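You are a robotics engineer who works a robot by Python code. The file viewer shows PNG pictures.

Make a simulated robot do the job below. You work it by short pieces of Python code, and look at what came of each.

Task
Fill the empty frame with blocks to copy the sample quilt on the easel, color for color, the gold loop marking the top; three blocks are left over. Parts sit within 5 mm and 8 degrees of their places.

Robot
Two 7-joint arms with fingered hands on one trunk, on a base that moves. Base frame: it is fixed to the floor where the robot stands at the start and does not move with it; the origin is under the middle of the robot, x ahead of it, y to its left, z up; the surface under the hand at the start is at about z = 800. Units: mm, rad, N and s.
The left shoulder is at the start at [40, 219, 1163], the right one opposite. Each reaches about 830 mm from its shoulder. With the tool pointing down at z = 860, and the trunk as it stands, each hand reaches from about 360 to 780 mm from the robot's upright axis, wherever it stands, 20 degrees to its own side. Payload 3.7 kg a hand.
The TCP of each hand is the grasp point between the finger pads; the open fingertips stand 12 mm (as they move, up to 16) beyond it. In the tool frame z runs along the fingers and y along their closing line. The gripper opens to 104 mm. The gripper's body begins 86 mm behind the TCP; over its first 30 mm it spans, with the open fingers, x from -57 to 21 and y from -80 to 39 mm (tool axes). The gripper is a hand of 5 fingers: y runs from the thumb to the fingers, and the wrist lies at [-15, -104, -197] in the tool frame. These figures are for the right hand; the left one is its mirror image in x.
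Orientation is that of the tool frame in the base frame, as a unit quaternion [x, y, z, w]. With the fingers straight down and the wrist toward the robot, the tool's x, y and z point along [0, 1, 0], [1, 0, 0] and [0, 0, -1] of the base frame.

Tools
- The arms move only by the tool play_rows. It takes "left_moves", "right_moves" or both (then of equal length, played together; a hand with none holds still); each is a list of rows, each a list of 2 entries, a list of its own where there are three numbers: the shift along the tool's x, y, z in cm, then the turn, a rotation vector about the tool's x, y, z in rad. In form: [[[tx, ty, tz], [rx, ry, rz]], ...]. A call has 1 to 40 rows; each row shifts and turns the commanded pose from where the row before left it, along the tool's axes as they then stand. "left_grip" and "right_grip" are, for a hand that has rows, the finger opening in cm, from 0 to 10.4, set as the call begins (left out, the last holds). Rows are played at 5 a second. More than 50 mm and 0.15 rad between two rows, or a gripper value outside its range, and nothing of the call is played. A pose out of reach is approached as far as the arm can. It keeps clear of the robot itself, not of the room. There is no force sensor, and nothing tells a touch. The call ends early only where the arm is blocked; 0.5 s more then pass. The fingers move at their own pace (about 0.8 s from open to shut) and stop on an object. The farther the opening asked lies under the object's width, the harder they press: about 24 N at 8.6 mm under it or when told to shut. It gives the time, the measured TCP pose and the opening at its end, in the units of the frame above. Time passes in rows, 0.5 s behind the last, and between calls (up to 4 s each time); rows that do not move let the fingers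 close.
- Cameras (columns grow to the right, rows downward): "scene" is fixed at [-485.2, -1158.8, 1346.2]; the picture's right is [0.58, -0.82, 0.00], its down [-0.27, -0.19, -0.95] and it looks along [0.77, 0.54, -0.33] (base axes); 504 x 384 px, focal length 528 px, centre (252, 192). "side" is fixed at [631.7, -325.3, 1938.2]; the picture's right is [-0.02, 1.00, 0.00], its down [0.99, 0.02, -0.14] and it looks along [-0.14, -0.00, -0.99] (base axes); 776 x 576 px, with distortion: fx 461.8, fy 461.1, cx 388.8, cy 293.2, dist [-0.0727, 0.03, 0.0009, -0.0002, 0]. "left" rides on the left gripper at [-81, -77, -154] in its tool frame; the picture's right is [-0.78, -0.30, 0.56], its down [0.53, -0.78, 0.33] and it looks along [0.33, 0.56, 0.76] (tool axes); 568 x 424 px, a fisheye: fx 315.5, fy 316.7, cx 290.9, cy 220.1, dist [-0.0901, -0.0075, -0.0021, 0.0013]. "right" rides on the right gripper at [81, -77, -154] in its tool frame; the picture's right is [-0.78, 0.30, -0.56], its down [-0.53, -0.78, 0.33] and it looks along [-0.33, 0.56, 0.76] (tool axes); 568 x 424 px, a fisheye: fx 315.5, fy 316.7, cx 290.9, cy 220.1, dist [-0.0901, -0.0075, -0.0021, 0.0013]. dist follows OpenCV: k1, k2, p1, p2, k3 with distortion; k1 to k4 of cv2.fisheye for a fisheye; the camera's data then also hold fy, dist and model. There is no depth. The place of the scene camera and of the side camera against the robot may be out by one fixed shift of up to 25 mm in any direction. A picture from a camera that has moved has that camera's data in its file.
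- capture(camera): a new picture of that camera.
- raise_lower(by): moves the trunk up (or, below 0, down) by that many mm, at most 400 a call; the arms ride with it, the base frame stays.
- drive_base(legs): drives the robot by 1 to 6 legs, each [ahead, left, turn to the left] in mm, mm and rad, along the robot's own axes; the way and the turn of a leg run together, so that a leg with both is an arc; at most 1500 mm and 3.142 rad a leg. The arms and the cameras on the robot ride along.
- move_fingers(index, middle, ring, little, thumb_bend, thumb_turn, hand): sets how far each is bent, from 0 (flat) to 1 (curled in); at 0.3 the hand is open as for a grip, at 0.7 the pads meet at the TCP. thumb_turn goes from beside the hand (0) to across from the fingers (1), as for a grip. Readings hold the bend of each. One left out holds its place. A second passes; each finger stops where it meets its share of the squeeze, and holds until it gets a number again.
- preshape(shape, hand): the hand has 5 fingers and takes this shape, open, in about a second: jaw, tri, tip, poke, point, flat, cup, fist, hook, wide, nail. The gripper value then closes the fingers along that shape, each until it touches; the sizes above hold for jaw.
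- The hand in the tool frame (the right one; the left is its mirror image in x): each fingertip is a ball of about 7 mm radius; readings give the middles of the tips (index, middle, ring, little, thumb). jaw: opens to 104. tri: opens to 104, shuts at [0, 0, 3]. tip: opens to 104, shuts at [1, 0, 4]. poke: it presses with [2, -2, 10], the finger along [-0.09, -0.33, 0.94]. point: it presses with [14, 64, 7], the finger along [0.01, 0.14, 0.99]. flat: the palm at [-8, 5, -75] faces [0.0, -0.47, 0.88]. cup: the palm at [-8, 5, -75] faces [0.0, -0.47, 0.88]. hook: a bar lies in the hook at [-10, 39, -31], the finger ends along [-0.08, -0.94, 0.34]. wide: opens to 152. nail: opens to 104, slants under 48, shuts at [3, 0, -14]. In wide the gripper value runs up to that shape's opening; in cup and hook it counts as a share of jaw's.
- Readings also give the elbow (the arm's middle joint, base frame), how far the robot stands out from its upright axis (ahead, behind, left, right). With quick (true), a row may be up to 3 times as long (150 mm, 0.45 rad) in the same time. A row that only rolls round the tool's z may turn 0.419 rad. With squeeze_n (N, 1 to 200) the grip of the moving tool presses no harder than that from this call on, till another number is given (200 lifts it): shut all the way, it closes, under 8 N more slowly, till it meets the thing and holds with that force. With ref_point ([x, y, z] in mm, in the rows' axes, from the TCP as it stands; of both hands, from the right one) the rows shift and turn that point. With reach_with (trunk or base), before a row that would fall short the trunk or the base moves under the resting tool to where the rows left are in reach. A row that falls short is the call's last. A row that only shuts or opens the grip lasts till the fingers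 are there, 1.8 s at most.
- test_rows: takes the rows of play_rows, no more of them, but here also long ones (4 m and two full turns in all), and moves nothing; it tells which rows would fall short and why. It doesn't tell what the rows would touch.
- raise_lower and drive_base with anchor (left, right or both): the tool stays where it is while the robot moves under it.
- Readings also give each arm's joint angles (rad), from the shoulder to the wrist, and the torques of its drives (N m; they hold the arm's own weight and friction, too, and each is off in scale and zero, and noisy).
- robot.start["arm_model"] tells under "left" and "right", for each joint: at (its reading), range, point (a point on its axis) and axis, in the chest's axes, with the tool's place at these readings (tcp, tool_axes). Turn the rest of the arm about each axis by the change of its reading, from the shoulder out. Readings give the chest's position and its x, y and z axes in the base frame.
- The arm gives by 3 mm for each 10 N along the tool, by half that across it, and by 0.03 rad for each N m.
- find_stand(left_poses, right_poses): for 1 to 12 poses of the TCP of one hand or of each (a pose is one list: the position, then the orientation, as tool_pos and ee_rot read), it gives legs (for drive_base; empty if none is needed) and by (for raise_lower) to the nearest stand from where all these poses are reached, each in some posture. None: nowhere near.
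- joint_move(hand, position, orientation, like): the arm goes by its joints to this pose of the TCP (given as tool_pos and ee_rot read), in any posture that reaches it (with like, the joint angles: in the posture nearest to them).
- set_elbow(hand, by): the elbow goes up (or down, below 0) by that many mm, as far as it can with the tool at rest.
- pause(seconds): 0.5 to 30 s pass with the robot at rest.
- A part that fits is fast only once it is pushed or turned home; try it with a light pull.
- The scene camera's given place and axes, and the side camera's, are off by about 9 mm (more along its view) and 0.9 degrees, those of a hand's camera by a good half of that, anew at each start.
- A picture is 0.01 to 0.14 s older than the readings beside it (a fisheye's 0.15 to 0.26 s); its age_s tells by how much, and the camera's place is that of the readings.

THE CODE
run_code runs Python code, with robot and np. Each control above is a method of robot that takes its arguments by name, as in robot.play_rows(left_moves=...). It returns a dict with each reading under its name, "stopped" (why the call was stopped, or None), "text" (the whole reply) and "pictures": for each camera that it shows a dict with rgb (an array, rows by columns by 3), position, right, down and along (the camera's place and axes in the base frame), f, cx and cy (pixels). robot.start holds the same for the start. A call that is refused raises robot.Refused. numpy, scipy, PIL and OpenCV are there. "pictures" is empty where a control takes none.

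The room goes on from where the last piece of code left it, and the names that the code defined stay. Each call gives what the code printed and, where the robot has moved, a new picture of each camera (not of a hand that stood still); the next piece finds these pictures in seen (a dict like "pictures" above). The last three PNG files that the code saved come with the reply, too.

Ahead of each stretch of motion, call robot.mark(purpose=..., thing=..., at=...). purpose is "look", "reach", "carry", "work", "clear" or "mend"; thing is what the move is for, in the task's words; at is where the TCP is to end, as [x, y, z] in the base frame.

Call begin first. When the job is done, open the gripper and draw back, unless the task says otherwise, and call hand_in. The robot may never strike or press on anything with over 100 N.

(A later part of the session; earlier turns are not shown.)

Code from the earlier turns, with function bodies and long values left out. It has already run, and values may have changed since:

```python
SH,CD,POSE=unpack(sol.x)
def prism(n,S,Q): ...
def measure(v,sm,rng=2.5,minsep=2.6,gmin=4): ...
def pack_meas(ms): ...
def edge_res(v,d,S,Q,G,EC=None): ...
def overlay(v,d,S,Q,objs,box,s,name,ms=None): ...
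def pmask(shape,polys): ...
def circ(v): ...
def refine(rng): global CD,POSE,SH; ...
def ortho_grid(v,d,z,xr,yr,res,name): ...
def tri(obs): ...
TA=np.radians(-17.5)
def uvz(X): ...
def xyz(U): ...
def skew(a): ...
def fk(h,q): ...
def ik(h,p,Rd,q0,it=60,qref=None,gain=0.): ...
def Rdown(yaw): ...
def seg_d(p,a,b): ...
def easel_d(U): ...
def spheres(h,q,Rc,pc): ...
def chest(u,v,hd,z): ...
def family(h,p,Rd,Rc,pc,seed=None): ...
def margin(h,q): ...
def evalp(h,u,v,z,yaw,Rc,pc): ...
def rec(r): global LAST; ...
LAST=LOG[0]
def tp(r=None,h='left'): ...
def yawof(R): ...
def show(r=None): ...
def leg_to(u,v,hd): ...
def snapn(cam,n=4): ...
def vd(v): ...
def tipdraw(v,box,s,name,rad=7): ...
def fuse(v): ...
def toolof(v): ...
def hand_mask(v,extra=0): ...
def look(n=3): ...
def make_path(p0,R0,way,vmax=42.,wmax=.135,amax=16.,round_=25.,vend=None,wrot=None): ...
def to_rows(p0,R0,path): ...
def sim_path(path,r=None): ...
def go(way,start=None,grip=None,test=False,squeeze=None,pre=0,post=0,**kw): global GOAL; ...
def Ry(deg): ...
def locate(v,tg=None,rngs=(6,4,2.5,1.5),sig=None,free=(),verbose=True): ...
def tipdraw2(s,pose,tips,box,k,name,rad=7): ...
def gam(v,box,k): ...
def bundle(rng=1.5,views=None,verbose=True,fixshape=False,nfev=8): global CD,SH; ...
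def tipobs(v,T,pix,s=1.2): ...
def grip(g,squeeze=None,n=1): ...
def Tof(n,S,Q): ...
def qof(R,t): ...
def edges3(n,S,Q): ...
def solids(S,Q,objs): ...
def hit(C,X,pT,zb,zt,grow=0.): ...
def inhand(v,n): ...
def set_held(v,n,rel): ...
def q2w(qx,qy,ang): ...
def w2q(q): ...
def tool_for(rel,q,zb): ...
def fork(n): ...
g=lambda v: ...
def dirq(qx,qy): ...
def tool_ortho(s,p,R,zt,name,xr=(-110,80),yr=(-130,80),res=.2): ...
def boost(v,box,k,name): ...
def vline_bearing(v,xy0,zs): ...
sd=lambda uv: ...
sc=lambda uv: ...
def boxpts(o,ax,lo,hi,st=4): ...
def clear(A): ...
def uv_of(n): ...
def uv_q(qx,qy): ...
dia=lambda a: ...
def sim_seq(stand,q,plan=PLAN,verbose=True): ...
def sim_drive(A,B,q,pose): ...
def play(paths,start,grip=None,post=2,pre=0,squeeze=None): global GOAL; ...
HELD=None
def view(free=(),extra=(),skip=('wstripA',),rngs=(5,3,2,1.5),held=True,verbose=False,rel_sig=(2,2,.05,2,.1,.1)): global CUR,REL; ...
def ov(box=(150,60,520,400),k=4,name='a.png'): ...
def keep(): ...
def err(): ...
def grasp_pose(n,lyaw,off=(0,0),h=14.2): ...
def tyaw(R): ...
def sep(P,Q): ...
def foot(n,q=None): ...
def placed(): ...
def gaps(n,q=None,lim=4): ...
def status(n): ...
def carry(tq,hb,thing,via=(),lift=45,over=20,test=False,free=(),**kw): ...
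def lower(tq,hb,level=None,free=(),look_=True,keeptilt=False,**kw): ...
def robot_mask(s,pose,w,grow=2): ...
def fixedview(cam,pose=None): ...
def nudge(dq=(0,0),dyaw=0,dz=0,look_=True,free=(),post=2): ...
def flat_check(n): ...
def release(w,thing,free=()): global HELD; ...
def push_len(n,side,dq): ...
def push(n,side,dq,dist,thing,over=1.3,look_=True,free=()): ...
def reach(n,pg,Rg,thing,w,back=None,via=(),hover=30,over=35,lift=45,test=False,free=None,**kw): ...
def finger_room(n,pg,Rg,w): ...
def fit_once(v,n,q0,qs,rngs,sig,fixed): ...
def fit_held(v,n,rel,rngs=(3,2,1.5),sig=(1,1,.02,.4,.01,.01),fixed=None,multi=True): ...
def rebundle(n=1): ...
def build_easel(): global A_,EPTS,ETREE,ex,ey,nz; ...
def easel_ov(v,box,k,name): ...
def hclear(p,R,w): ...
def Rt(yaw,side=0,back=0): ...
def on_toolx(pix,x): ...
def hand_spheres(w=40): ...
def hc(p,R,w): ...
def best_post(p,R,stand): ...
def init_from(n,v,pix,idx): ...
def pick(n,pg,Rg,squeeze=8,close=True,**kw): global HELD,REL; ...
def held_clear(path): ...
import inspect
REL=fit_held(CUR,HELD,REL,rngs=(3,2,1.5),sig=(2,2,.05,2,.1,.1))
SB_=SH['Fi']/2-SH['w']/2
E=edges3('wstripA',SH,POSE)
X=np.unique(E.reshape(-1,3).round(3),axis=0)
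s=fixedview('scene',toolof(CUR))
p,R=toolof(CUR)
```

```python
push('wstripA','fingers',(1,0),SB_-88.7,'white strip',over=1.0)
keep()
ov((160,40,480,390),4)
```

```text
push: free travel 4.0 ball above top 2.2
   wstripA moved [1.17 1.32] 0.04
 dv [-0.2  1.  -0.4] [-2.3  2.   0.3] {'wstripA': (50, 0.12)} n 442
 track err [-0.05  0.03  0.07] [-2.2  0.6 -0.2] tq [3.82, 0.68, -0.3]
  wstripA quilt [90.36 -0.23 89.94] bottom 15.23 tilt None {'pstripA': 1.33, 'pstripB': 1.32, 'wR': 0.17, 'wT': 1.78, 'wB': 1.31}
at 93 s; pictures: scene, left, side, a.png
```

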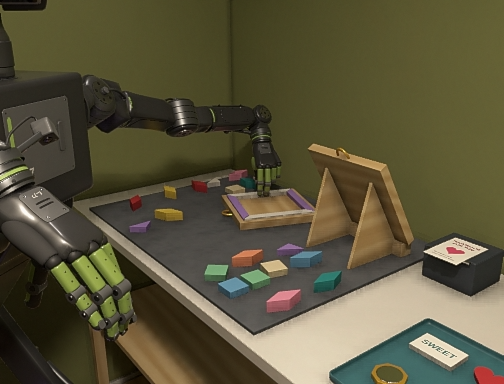

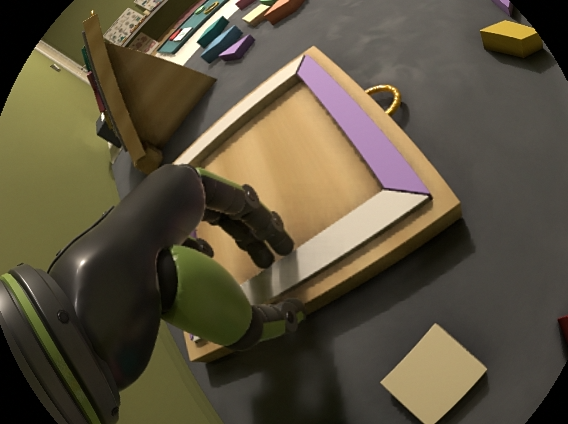

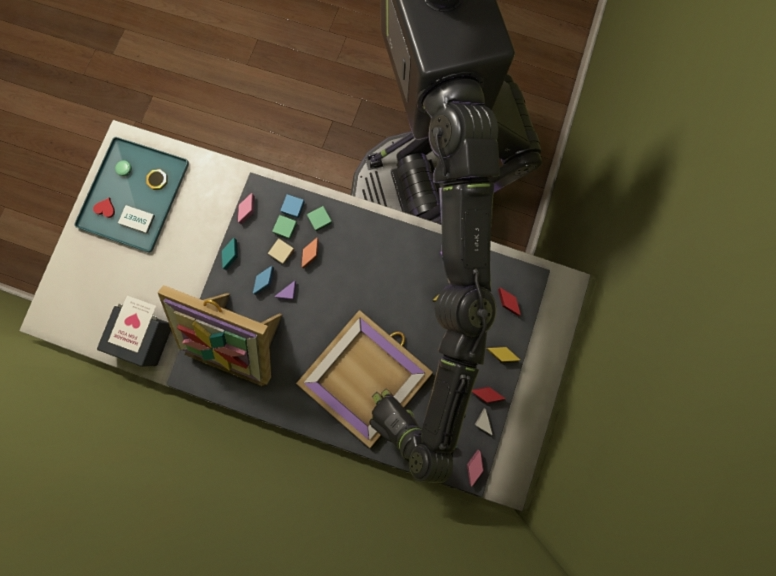

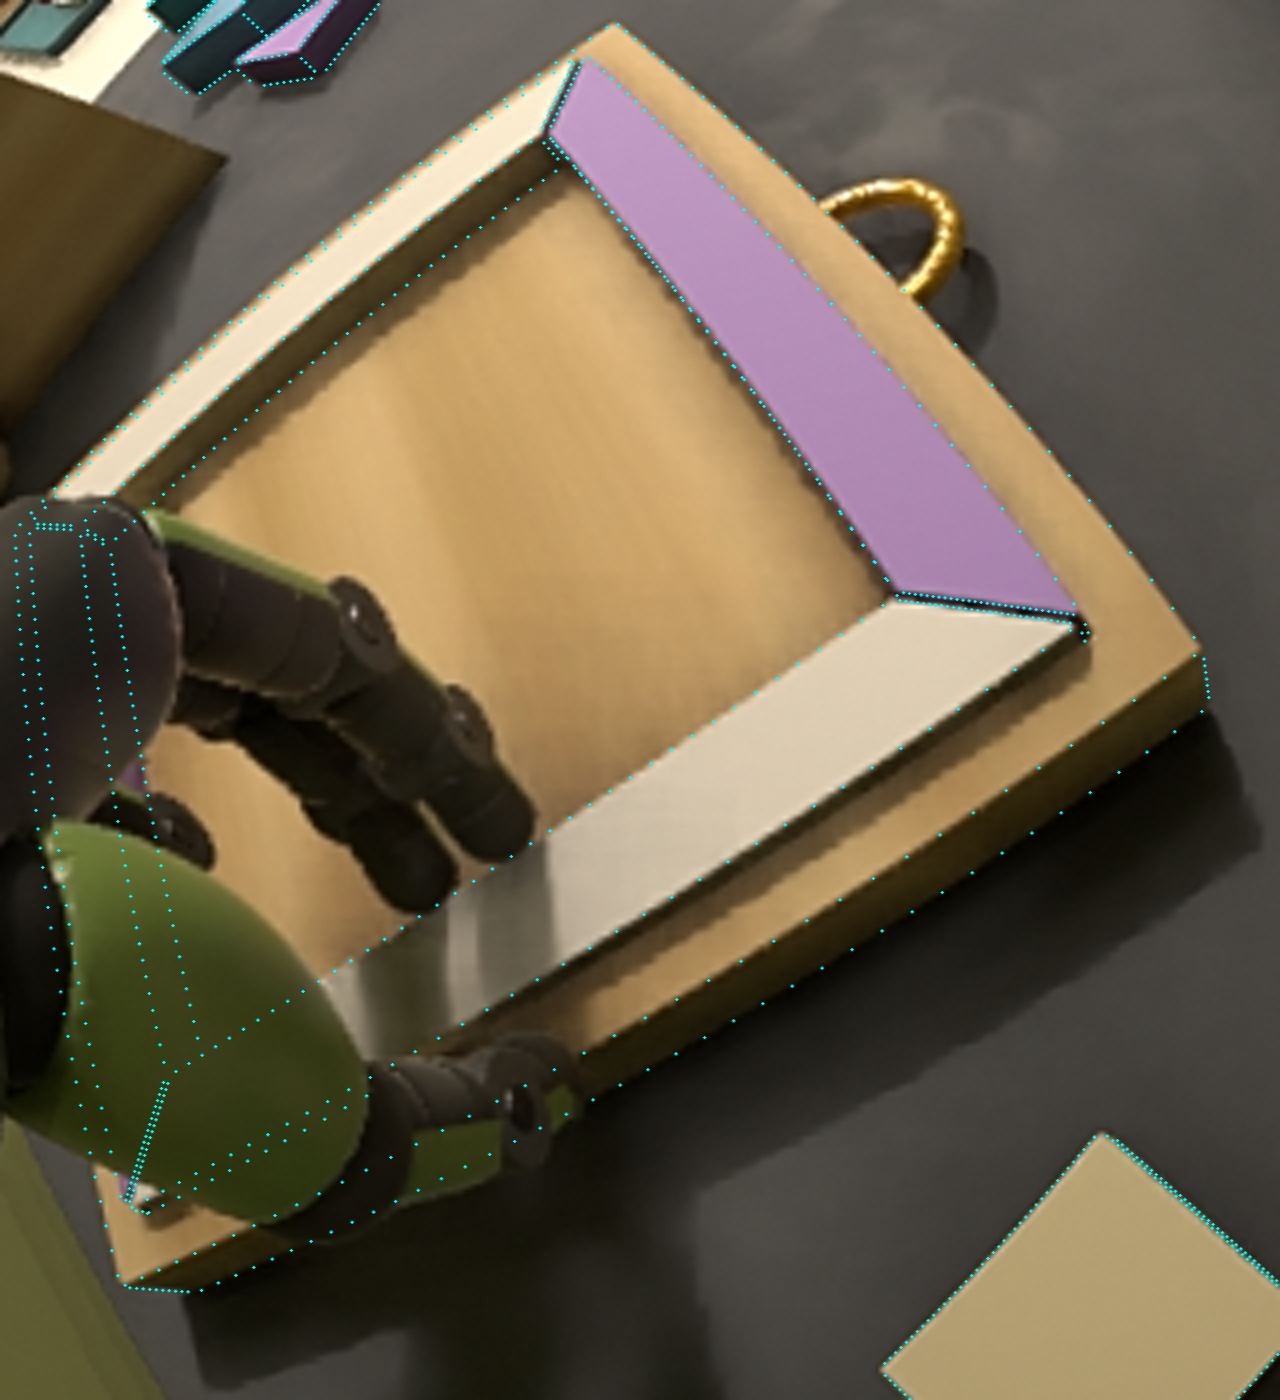

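```python
rebundle()
for n in ['pstripA','pstripB','wstripA','wstripB']: status(n)
x,y,hd=LAST['robot x, y, heading']
STAND=(90,-202,-56,1163)
def plan_rel(n,pg,Rg):
    Ro,t=Tof(n,SH,POSE); return Rg.T@Ro,Rg.T@(t-pg)
def local_yaw(n,yaw): return yaw-np.degrees(POSE[n][2]-TA)
print(uv_of('creamB'))
```

```text
{'z0': 809.75, 'sd': 44.88, 'hd': 23.51, 'ss': 45.23, 'hs': 15.39, 'st': 44.89, 'ht': 15.49, 'L': 199.36, 'w': 21.24, 'hb': 11.5, 'Fo': 226.95, 'Fi': 202.46, 'hf': 21.69, 'ff': 15.23}
 med [0.11, 0.1, 0.08, 0.15, 0.08, 0.13, 0.09, 0.08, 0.1, 0.09, 0.09, 0.1, 0.09, 0.09, 0.09, 0.08, 0.07, 0.06, 0.08] left [ 6.82 -0.15 -2.82] [-4.5 -5.  -1.7] sd z0 0.52 frame [ 690.75 -373.52] -39.17
 tips [-0.1 -0.1  0.3  0.2  0.1  0.8 -1.5 -0.5  0.3  0.4  1.   0.6 -1.2 -0.4  0.1  1.2  0.4  1.  -1.   1.   0.4  1.   1.2 -0.7 -0.4 -0.4]
  pstripA quilt [  0.45 -90.44  -0.02] bottom 15.23 tilt None {'wstripA': 1.36, 'wstripB': 1.32, 'wR': 1.1, 'wL': 2.0, 'wB': 0.13}
  pstripB quilt [   0.6    89.92 -179.95] bottom 15.23 tilt None {'wstripA': 1.35, 'wstripB': 2.69, 'wR': 0.96, 'wL': 2.14, 'wT': 0.6}
  wstripA quilt [90.36 -0.23 89.94] bottom 15.23 tilt None {'pstripA': 1.36, 'pstripB': 1.35, 'wR': 0.15, 'wT': 1.78, 'wB': 1.31}
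  wstripB quilt [-90.32  -1.16 -89.99] bottom 15.23 tilt None {'pstripA': 1.32, 'pstripB': 2.69, 'wL': 0.26, 'wT': 2.71, 'wB': 0.38}
[792.349  48.898]
at 93 s; pictures: none, as the robot has not moved
```

```python
def option(n,yaw,tq,off=(0,0),h=16.3,w=55,stand=None):
    stand=stand or STAND
    pg,Rg=grasp_pose(n,local_yaw(n,yaw),off,h); rel=plan_rel(n,pg,Rg); pd,Rd=tool_for(rel,q2w(*tq),SH['z0']+23)
    print(n,'pick',round(yaw,1),best_post(pg,Rg,stand),hclear(pg,Rg,w),finger_room(n,pg,Rg,w),'| place',tyaw(Rd),best_post(pd,Rd,stand),hclear(pd,Rd,w),hclear(pd+[0,0,50],Rd,w))
    return pg,Rg,pd,Rd
ty=np.degrees(POSE['creamB'][2]-TA); print(ty)
for k,ang in[(0,-90),(-90,-90),(-90,0)]:
    pg,Rg,pd,Rd=option('creamB',ty+k,(57,-57,ang),w=60)
    print('  ',sim_path(make_path(*toolof(CUR),[(toolof(CUR)[0]+[0,0,45],toolof(CUR)[1]),(pg+[0,0,60],Rg),(pg,Rg),(pg+[0,0,50],Rg),(pd+[0,0,40],Rd),(pd,Rd)])))
```

```text
-0.7845642474154652
creamB pick -0.8 (0.62, 1.6) easel 296(18) far 116(12) mat 19(15) {'midN/tealB': 4.1, 'midDIP/tealB': -0.6} | place -21.7 (0.68, 1.49) easel 164(18) far 64(12) mat 42(15) easel 165(18) far 64(12) mat 92(15)
   (np.True_, 0.21, {'far': 48, 'left': 101, 'easel': 163, 'table': 106}, array([-0.59,  1.17,  0.63,  1.48,  1.03, -0.93,  0.35]))
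creamB pick -90.8 (0.51, 0.61) easel 337(12) far 108(0) mat 19(15) {} | place -111.7 None easel 171(12) far 20(0) mat 42(15) easel 172(12) far 20(0) mat 92(15)
   (np.False_, 0.1, {'far': 24, 'left': 109, 'easel': 175, 'table': 173}, array([ 0.95,  1.11, -0.15,  0.22,  1.27, -1.74, -1.99]))
creamB pick -90.8 (0.51, 0.61) easel 337(12) far 108(0) mat 19(15) {} | place -21.7 (0.68, 1.49) easel 164(18) far 64(12) mat 42(15) easel 165(18) far 64(12) mat 92(15)
   (np.True_, 0.21, {'far': 48, 'left': 109, 'easel': 163, 'table': 157}, array([-0.77,  1.25,  0.68,  1.48,  1.1 , -0.83,  0.42]))
at 93 s; pictures: none, as the robot has not moved
```

```python
n='creamB'; LY=-90
pg,Rg=grasp_pose(n,LY,(0,0),16.0)
reach(n,pg,Rg,'cream square',6.0,back=(-3,0),hover=22,over=28,lift=35,test=True)
reach(n,pg,Rg,'cream square',6.0,back=(-3,0),hover=22,over=28,lift=35)
ov((160,60,520,400),3)
```

```text
to [792.  48. 826.] -90.8
9 rows every row is in reach (np.True_, 0.23, {'far': 49, 'left': 109, 'easel': 228, 'table': 169}, array([-0.57,  1.22,  0.84,  0.67,  1.84, -1.59, -1.74]))
 to [792.  48. 826.] -90.8
t 95.7 stopped None | tcp [ 769.  -189.3  848.9] uvz [790.3  50.7 848.9] yaw -90.44 tilt [ 0.21 -0.15] w 57.2
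  q [-0.52  1.2   0.88  0.66  1.76 -1.62 -1.74] elbow [ 518.   88. 1072.] base [  90. -202.] -56.0 chest z 1163.2 {'far': 109, 'left': 105, 'easel': 344, 'table': 167}
  tips [[-9.1, 36.3, 4.3], [7.9, 37.0, 3.9], [24.8, -7.4, -56.0], [36.1, -8.8, -61.9], [-0.8, -35.8, 3.1]] [0.47, 0.47, 0.95, 0.96, 0.48, 1.0]
   creamB moved [-0.02 -0.21] 0.15
 dv [-0.9  0.6  0.9] [-2.7  0.3  0.6] {'pstripB': (61, 0.22), 'creamB': (120, 0.12)} n 879
 track err [0.08 0.41 0.71] [-2.7 -3.9  5.8] tq [3.47, 0.75, -0.13]
at 96 s; pictures: scene, left, side, a.png
```

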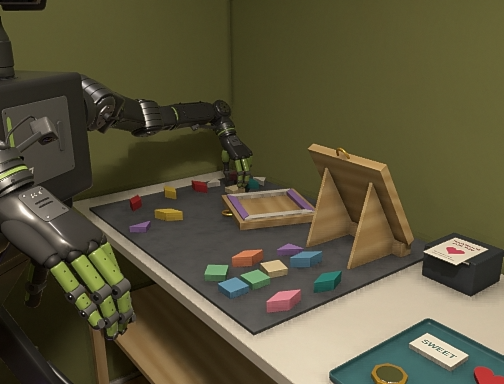

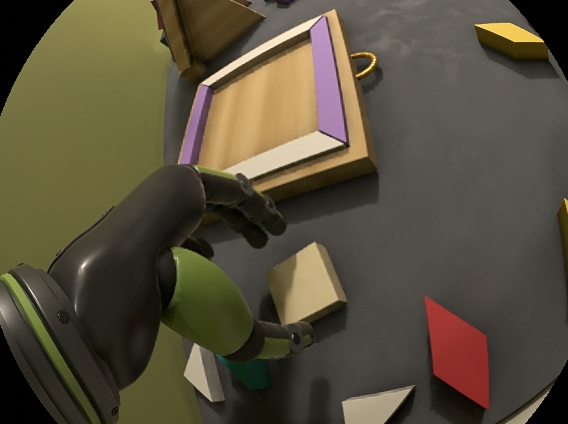

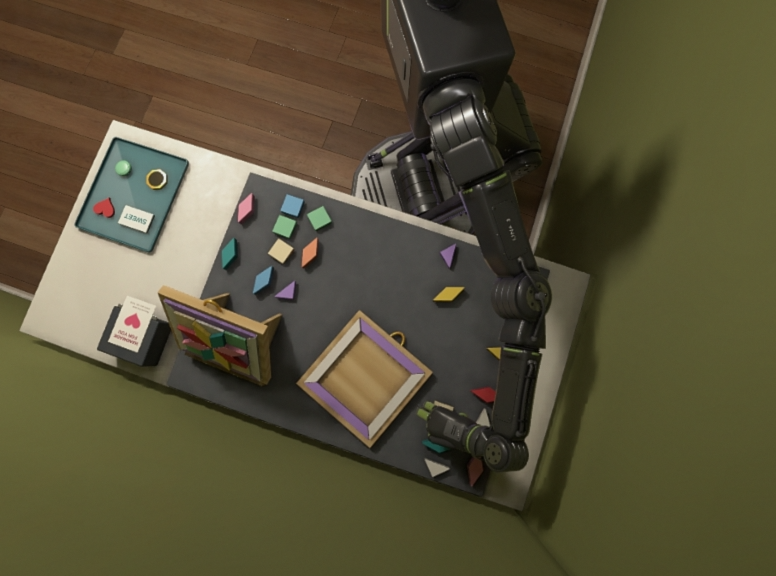

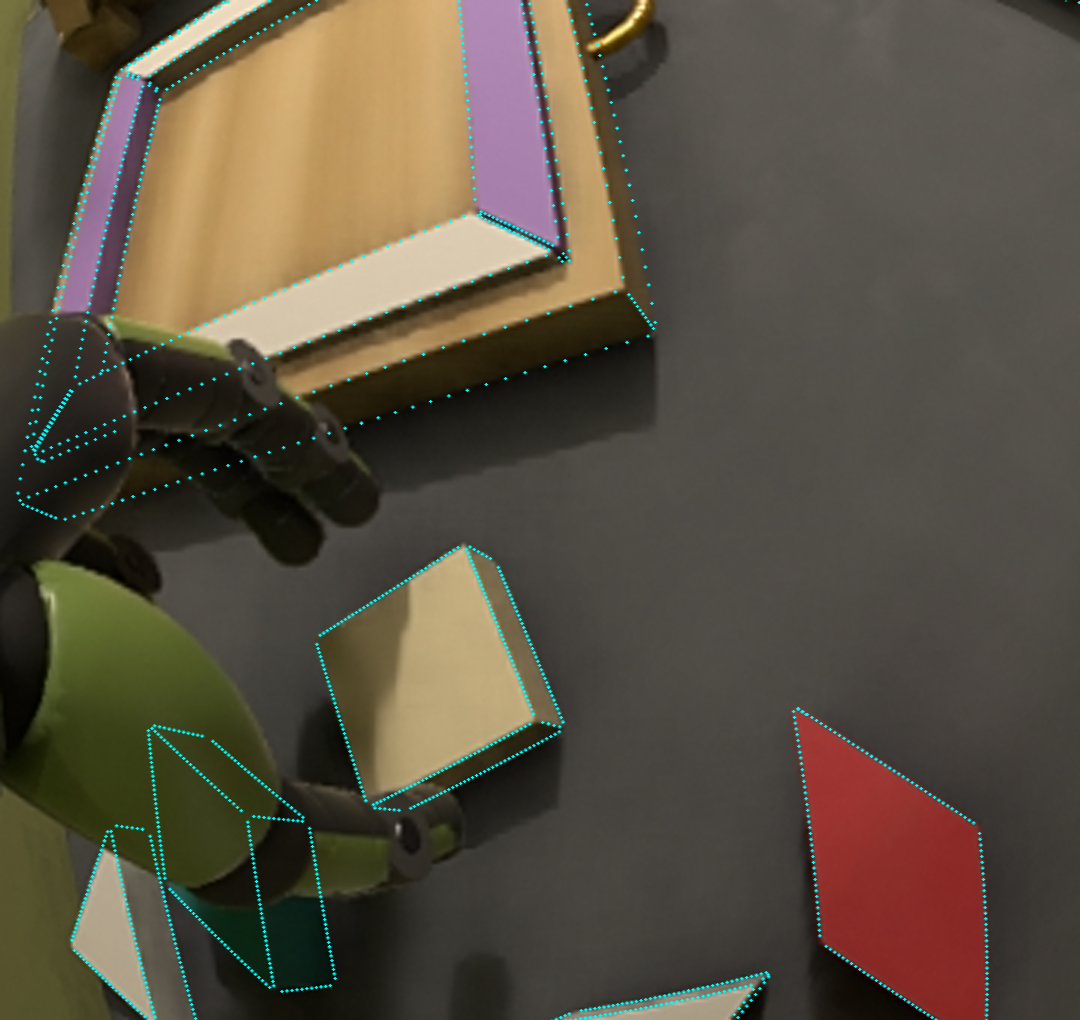

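```python
fork('pstripB'); fork('pstripA')
locate(CUR,rngs=(1.5,1.5),free=['pstripB','pstripA','wstripA','wstripB'],verbose=False)
for m in ['pstripA','pstripB','wstripA','wstripB']: status(m)
keep()
pg,Rg=grasp_pose(n,LY,(0,0),16.0)
pick(n,pg,Rg,squeeze=8)
ov((200,150,420,380),4)
```

```text
pstripA quilt [  0.61 -89.58  -0.2 ] bottom 15.23 tilt None {'wstripA': 0.71, 'wstripB': 0.35, 'wR': 0.98, 'wL': 2.12, 'wB': 0.68}
  pstripB quilt [   0.58   90.19 -179.89] bottom 15.23 tilt None {'wstripA': 1.55, 'wstripB': 1.99, 'wR': 0.98, 'wL': 2.11, 'wT': 0.23}
  wstripA quilt [90.25 -0.29 89.97] bottom 15.23 tilt None {'pstripA': 0.71, 'pstripB': 1.55, 'wR': 0.3, 'wT': 1.85, 'wB': 1.25}
  wstripB quilt [-89.59  -0.55 -89.87] bottom 15.23 tilt None {'pstripA': 0.35, 'pstripB': 1.99, 'wL': 0.8, 'wT': 2.12, 'wB': 0.98}
 tq [3.46, 0.76, -0.09] z 16.0
   creamB moved [ 0.14 -0.63] 0.07
 dv [-0.5  0.4 -0.2] [-2.9  0.2 -1.8] {'pstripB': (60, 0.21), 'creamB': (95, 0.17)} n 870
 track err [0.19 0.46 0.34] [-0.5 -4.1  2.2] tq [2.79, 0.83, -0.25]
 width 41.9 tips [[-8.6, 27.4, 3.9], [9.5, 28.6, 4.1], [0.5, -27.7, 3.6]] rel [ 0.22  0.57 16.34]
at 98 s; pictures: scene, left, side, a.png
```

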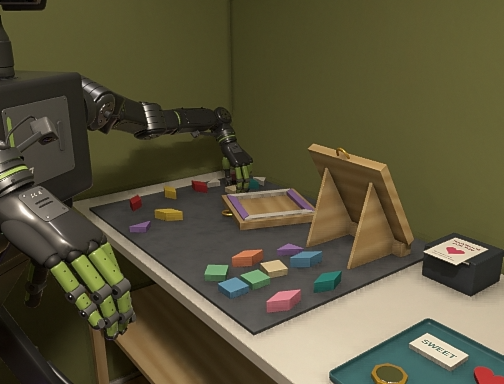

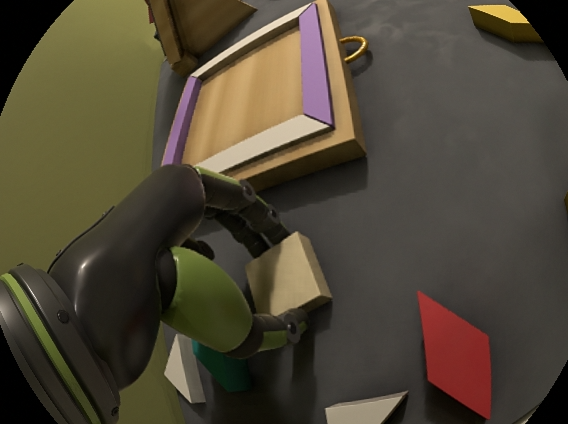

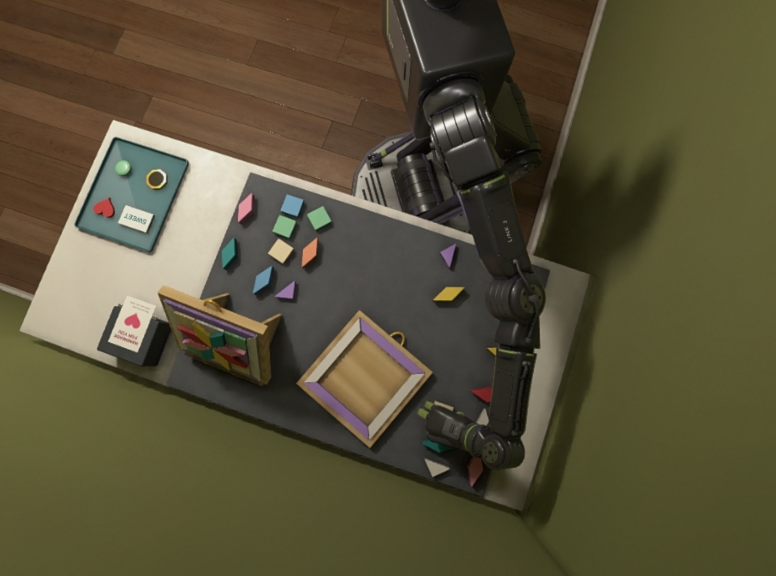

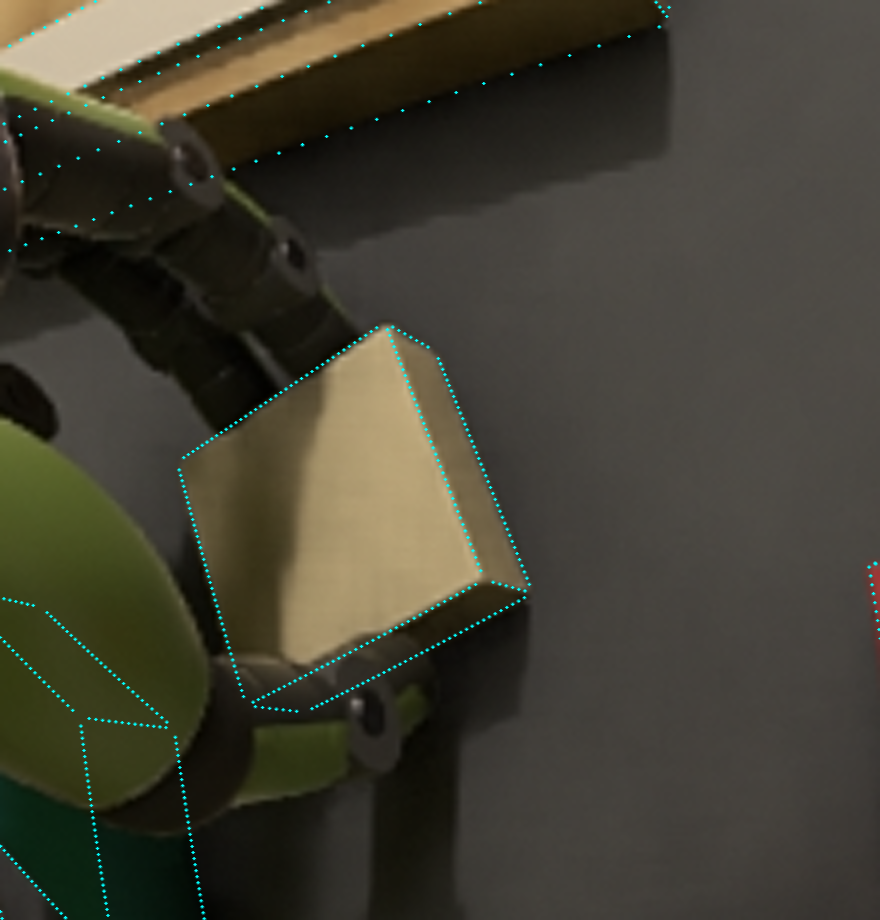

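```python
carry(q2w(54,-54,0),31,'cream square',lift=50,over=20,test=True)
carry(q2w(54,-54,0),31,'cream square',lift=50,over=20)
ov((160,100,500,400),4)
```

```text
to [ 841. -118.  857.] -21.6
16 rows every row is in reach (np.True_, 0.37, {'far': 73, 'left': 109, 'easel': 161, 'table': 143}, array([-0.63,  1.17,  0.68,  1.52,  1.02, -0.95,  0.38]))
 to [ 841. -118.  857.] -21.6
t 102.1 stopped None | tcp [ 763.6 -365.8  855.2] uvz [ 838.3 -119.3  855.2] yaw -21.83 tilt [ 0.35 -0.47] w 41.3
  q [-0.67  1.19  0.69  1.51  1.05 -0.94  0.37] elbow [ 510.  102. 1069.] base [  90. -202.] -56.0 chest z 1163.0 {'far': 72, 'left': 149, 'easel': 161, 'table': 167}
  tips [[-8.7, 26.7, 4.4], [9.5, 28.6, 4.1], [24.9, -3.8, -66.2], [37.1, -4.6, -70.4], [0.5, -27.7, 3.6]] [0.54, 0.54, 1.0, 1.0, 0.54, 1.0]
 dv [0.2 0.7 0.9] [ 0.7  2.3 -0. ] {'pstripB': (24, 0.35), 'frame': (66, 0.98)} n 461
 held moved xyz [ 0.11  0.57 -1.01] yaw,tilt deg [ 0.04  1.17 -0.41] score [0.75, 0.76, 0.76, 0.76, 0.76, 0.76, 0.75] n 96 med 0.1 [] sd z,yaw 0.55 0.19
 track err [-1.67 -0.21 -2.04] [ 7.9 -0.2 -5.9] tq [3.45, -0.08, 0.68]
  creamB quilt [ 53.39 -52.5   -0.3 ] bottom 27.95 tilt [ 0.71 -1.52] {'pstripA': 3.99, 'wstripA': 3.48}
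at 102 s; pictures: scene, left, side, a.png
```

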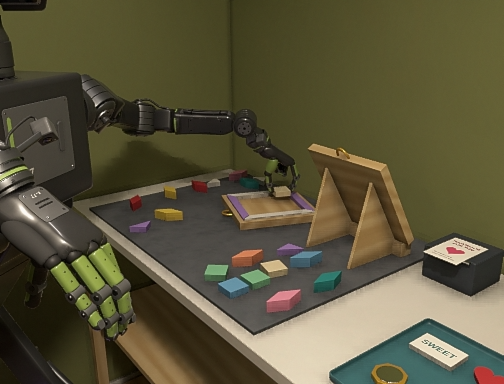

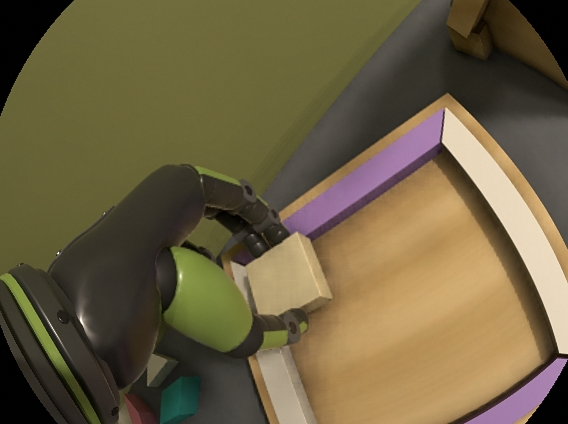

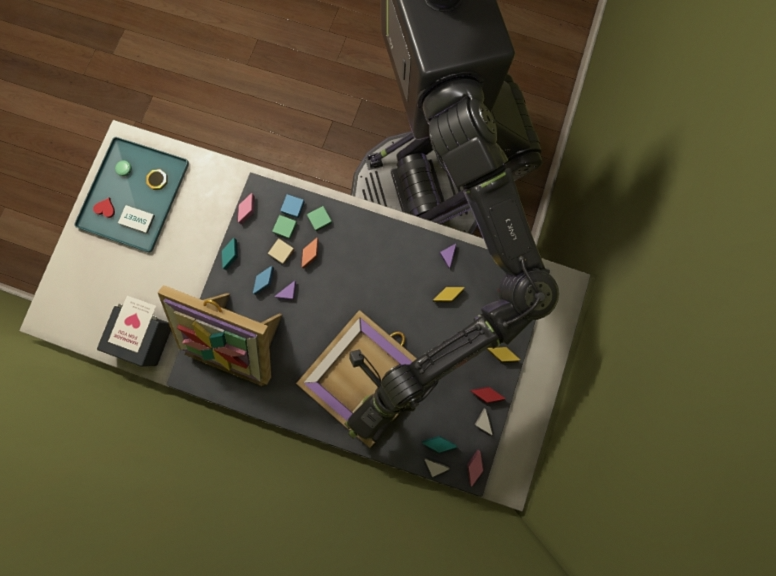

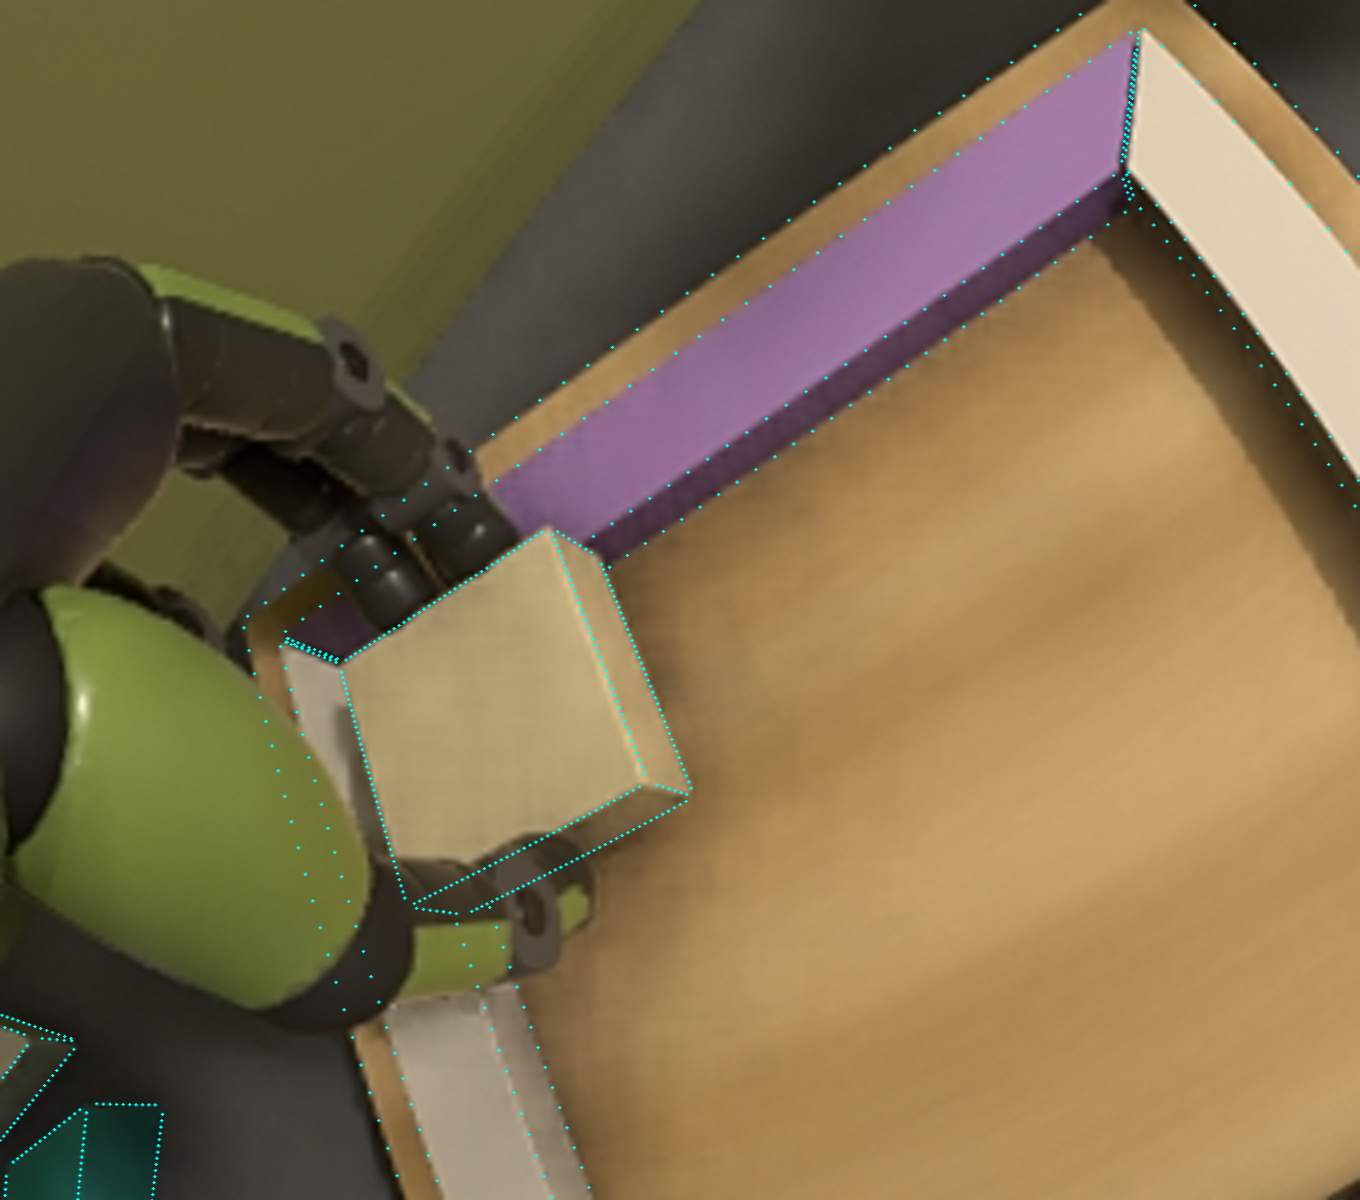

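```python
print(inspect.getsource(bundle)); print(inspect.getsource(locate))
POSE['pstripA']=q2w(.45,-90.44,0); POSE['wstripB']=q2w(-90.32,-1.0,-90)
locate(CUR,rngs=(3,2,1.5),verbose=True)
```

```text
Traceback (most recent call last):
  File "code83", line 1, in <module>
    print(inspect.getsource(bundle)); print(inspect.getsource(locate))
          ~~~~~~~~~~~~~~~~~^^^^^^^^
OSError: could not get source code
at 102 s; pictures: none, as the robot has not moved
```

```python
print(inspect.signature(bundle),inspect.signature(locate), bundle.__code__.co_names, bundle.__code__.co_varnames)
POSE['pstripA']=q2w(.45,-90.44,0); POSE['wstripB']=q2w(-90.32,-1.0,-90)
locate(CUR,rngs=(3,2,1.5),verbose=True)
```

```text
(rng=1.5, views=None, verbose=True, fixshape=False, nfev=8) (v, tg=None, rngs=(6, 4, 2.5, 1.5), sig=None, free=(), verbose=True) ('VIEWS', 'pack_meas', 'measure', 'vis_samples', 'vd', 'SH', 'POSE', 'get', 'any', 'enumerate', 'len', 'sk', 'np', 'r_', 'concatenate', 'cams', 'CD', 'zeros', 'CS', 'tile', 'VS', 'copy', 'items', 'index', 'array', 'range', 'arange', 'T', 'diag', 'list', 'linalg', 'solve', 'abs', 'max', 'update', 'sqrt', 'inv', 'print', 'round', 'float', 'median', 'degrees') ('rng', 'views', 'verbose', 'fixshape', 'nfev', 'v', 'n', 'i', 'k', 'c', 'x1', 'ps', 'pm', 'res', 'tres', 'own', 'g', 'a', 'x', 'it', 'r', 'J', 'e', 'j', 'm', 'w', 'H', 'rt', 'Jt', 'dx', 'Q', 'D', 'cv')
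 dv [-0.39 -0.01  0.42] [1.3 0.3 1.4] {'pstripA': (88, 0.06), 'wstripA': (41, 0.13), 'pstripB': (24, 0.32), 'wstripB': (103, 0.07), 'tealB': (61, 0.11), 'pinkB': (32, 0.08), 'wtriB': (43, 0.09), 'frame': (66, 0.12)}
at 102 s; pictures: none, as the robot has not moved
```

```python
locate(CUR,rngs=(2,1.5),free=['pstripB'],verbose=False); status('pstripB')
REL=fit_held(CUR,HELD,REL,rngs=(3,2,1.5),sig=(1,1,.05,.7,.04,.04)); status(HELD); keep()
def seat(tq,htcp,inw,level=None,free=(),look_=True):
    """lower the held block with an inward offset inw (quilt axes) till the TCP is at htcp, then slide it to tq"""
    p,R=toolof(CUR); pd,Rd=tool_for(REL,q2w(*tq),SH['z0']); pd[2]=SH['z0']+htcp; pi=pd+dirq(*inw); path=[]
    if level is not None:
        pl=pi+[0,0,level-htcp]; path=make_path(p,R,[(pl,Rd)],amax=5); path+=make_path(pl,Rd,[(pi,Rd)],amax=4)
    else: path=make_path(p,R,[(pi,Rd)],amax=4)
    if np.any(inw): path+=make_path(pi,Rd,[(pd,Rd)],amax=3)
    play(path,(p,R),post=2)
    if look_: view(free=free,rel_sig=(1.5,1.5,.05,.7,.05,.05)); err(); status(HELD); print('  tcp height',round(toolof(CUR)[0][2]-SH['z0'],1))
seat((57.1,-57.2,0),39.6,(-2.2,2.2))
ov((160,100,500,400),4)
```

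```text
pstripB quilt [   1.19   90.6  -179.98] bottom 15.23 tilt None {'wstripA': 1.33, 'wstripB': 3.5, 'wR': 0.36, 'wL': 2.74, 'wT': -0.02}
 held moved xyz [ 0.05  0.01 -0.07] yaw,tilt deg [-0.    0.03 -0.02] score [0.75, 0.76, 0.75, 0.75, 0.76, 0.75, 0.75] n 95 med 0.09 [] sd z,yaw 0.43 0.18
  creamB quilt [ 53.04 -52.63  -0.28] bottom 28.65 tilt [ 0.75 -1.39] {'wstripA': 3.84}
 dv [ 1.2 -0.2 -0.2] [-1.7  0.8  0.1] {} n 422
 held moved xyz [ 0.08  0.13 -0.26] yaw,tilt deg [-0.14 -0.1   0.18] score [0.73, 0.73, 0.73, 0.73, 0.72, 0.73, 0.73] n 90 med 0.09 [] sd z,yaw 0.45 0.18
 track err [-0.63 -0.07 -0.04] [0.5 0.9 3.8] tq [2.74, -0.1, 0.63]
  creamB quilt [ 56.79 -56.72   0.07] bottom 21.86 tilt [0.14 0.2 ] {'pstripA': 0.46, 'wstripA': 0.15}
  tcp height 39.6
at 104 s; pictures: scene, left, side, a.png
```

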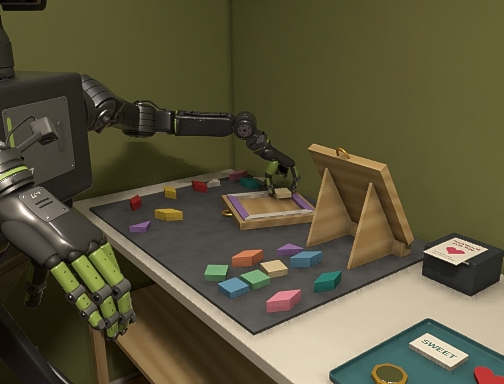

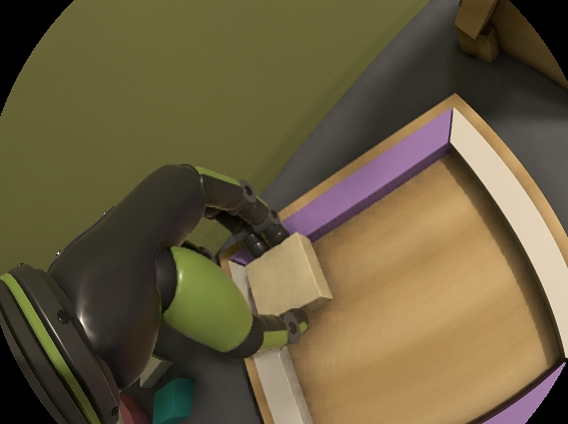

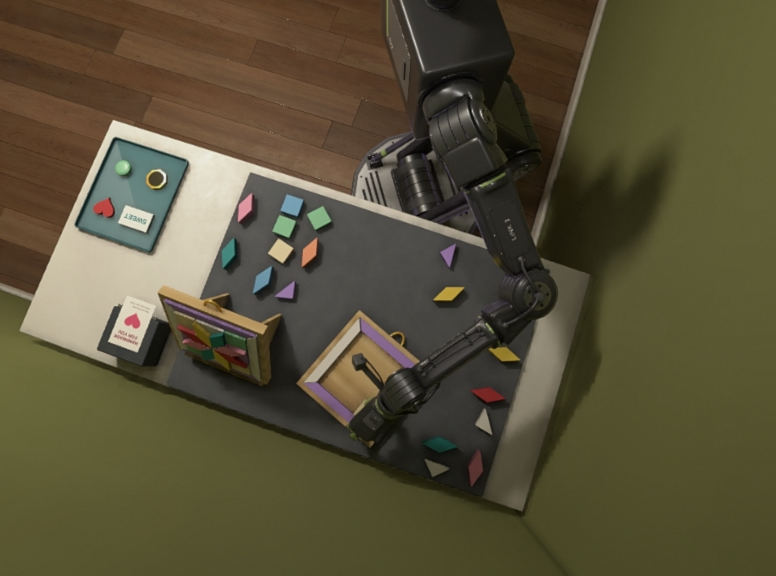

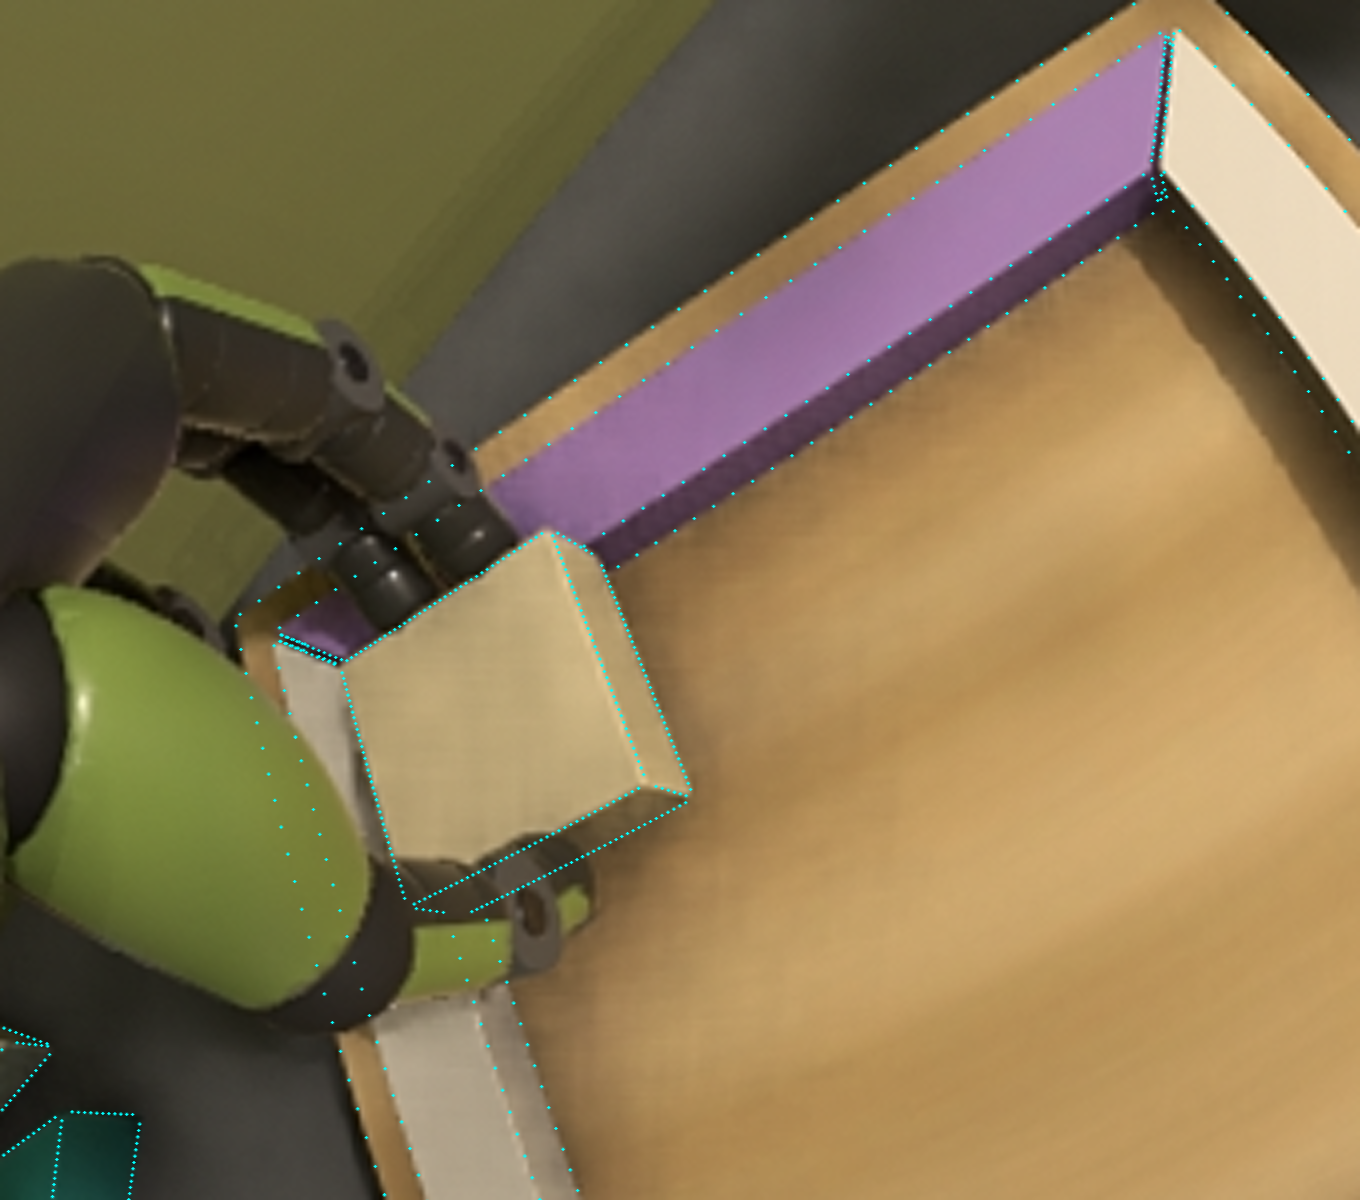

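```python
print(release(5.1,'cream square'))
ov((160,100,500,400),4)
```

```text
creamB moved [-2.18 -0.26] 0.42
 dv [ 1.1 -0.2 -0.3] [-1.9  0.8 -0.1] {'creamB': (115, 0.12)} n 534
  creamB quilt [ 55.21 -55.19   0.5 ] bottom 15.23 tilt None {'pstripA': 1.82, 'wstripA': 1.56}
 held moved xyz [ 1.04 -0.21 -1.5 ] yaw,tilt deg [-0.26 -0.52 -0.57] score [0.76, 0.85, 0.84, 0.75, 0.75, 0.76, 0.76] n 78 med 0.12 [] sd z,yaw 0.69 0.19
  creamB quilt [ 55.71 -56.13   0.23] bottom 13.73 tilt [-0.77  0.04] {'pstripA': 0.98, 'wstripA': 1.17}
(np.float64(-1.4973515783646718), np.float64(0.7713575220902554))
at 105 s; pictures: scene, left, side, a.png
```

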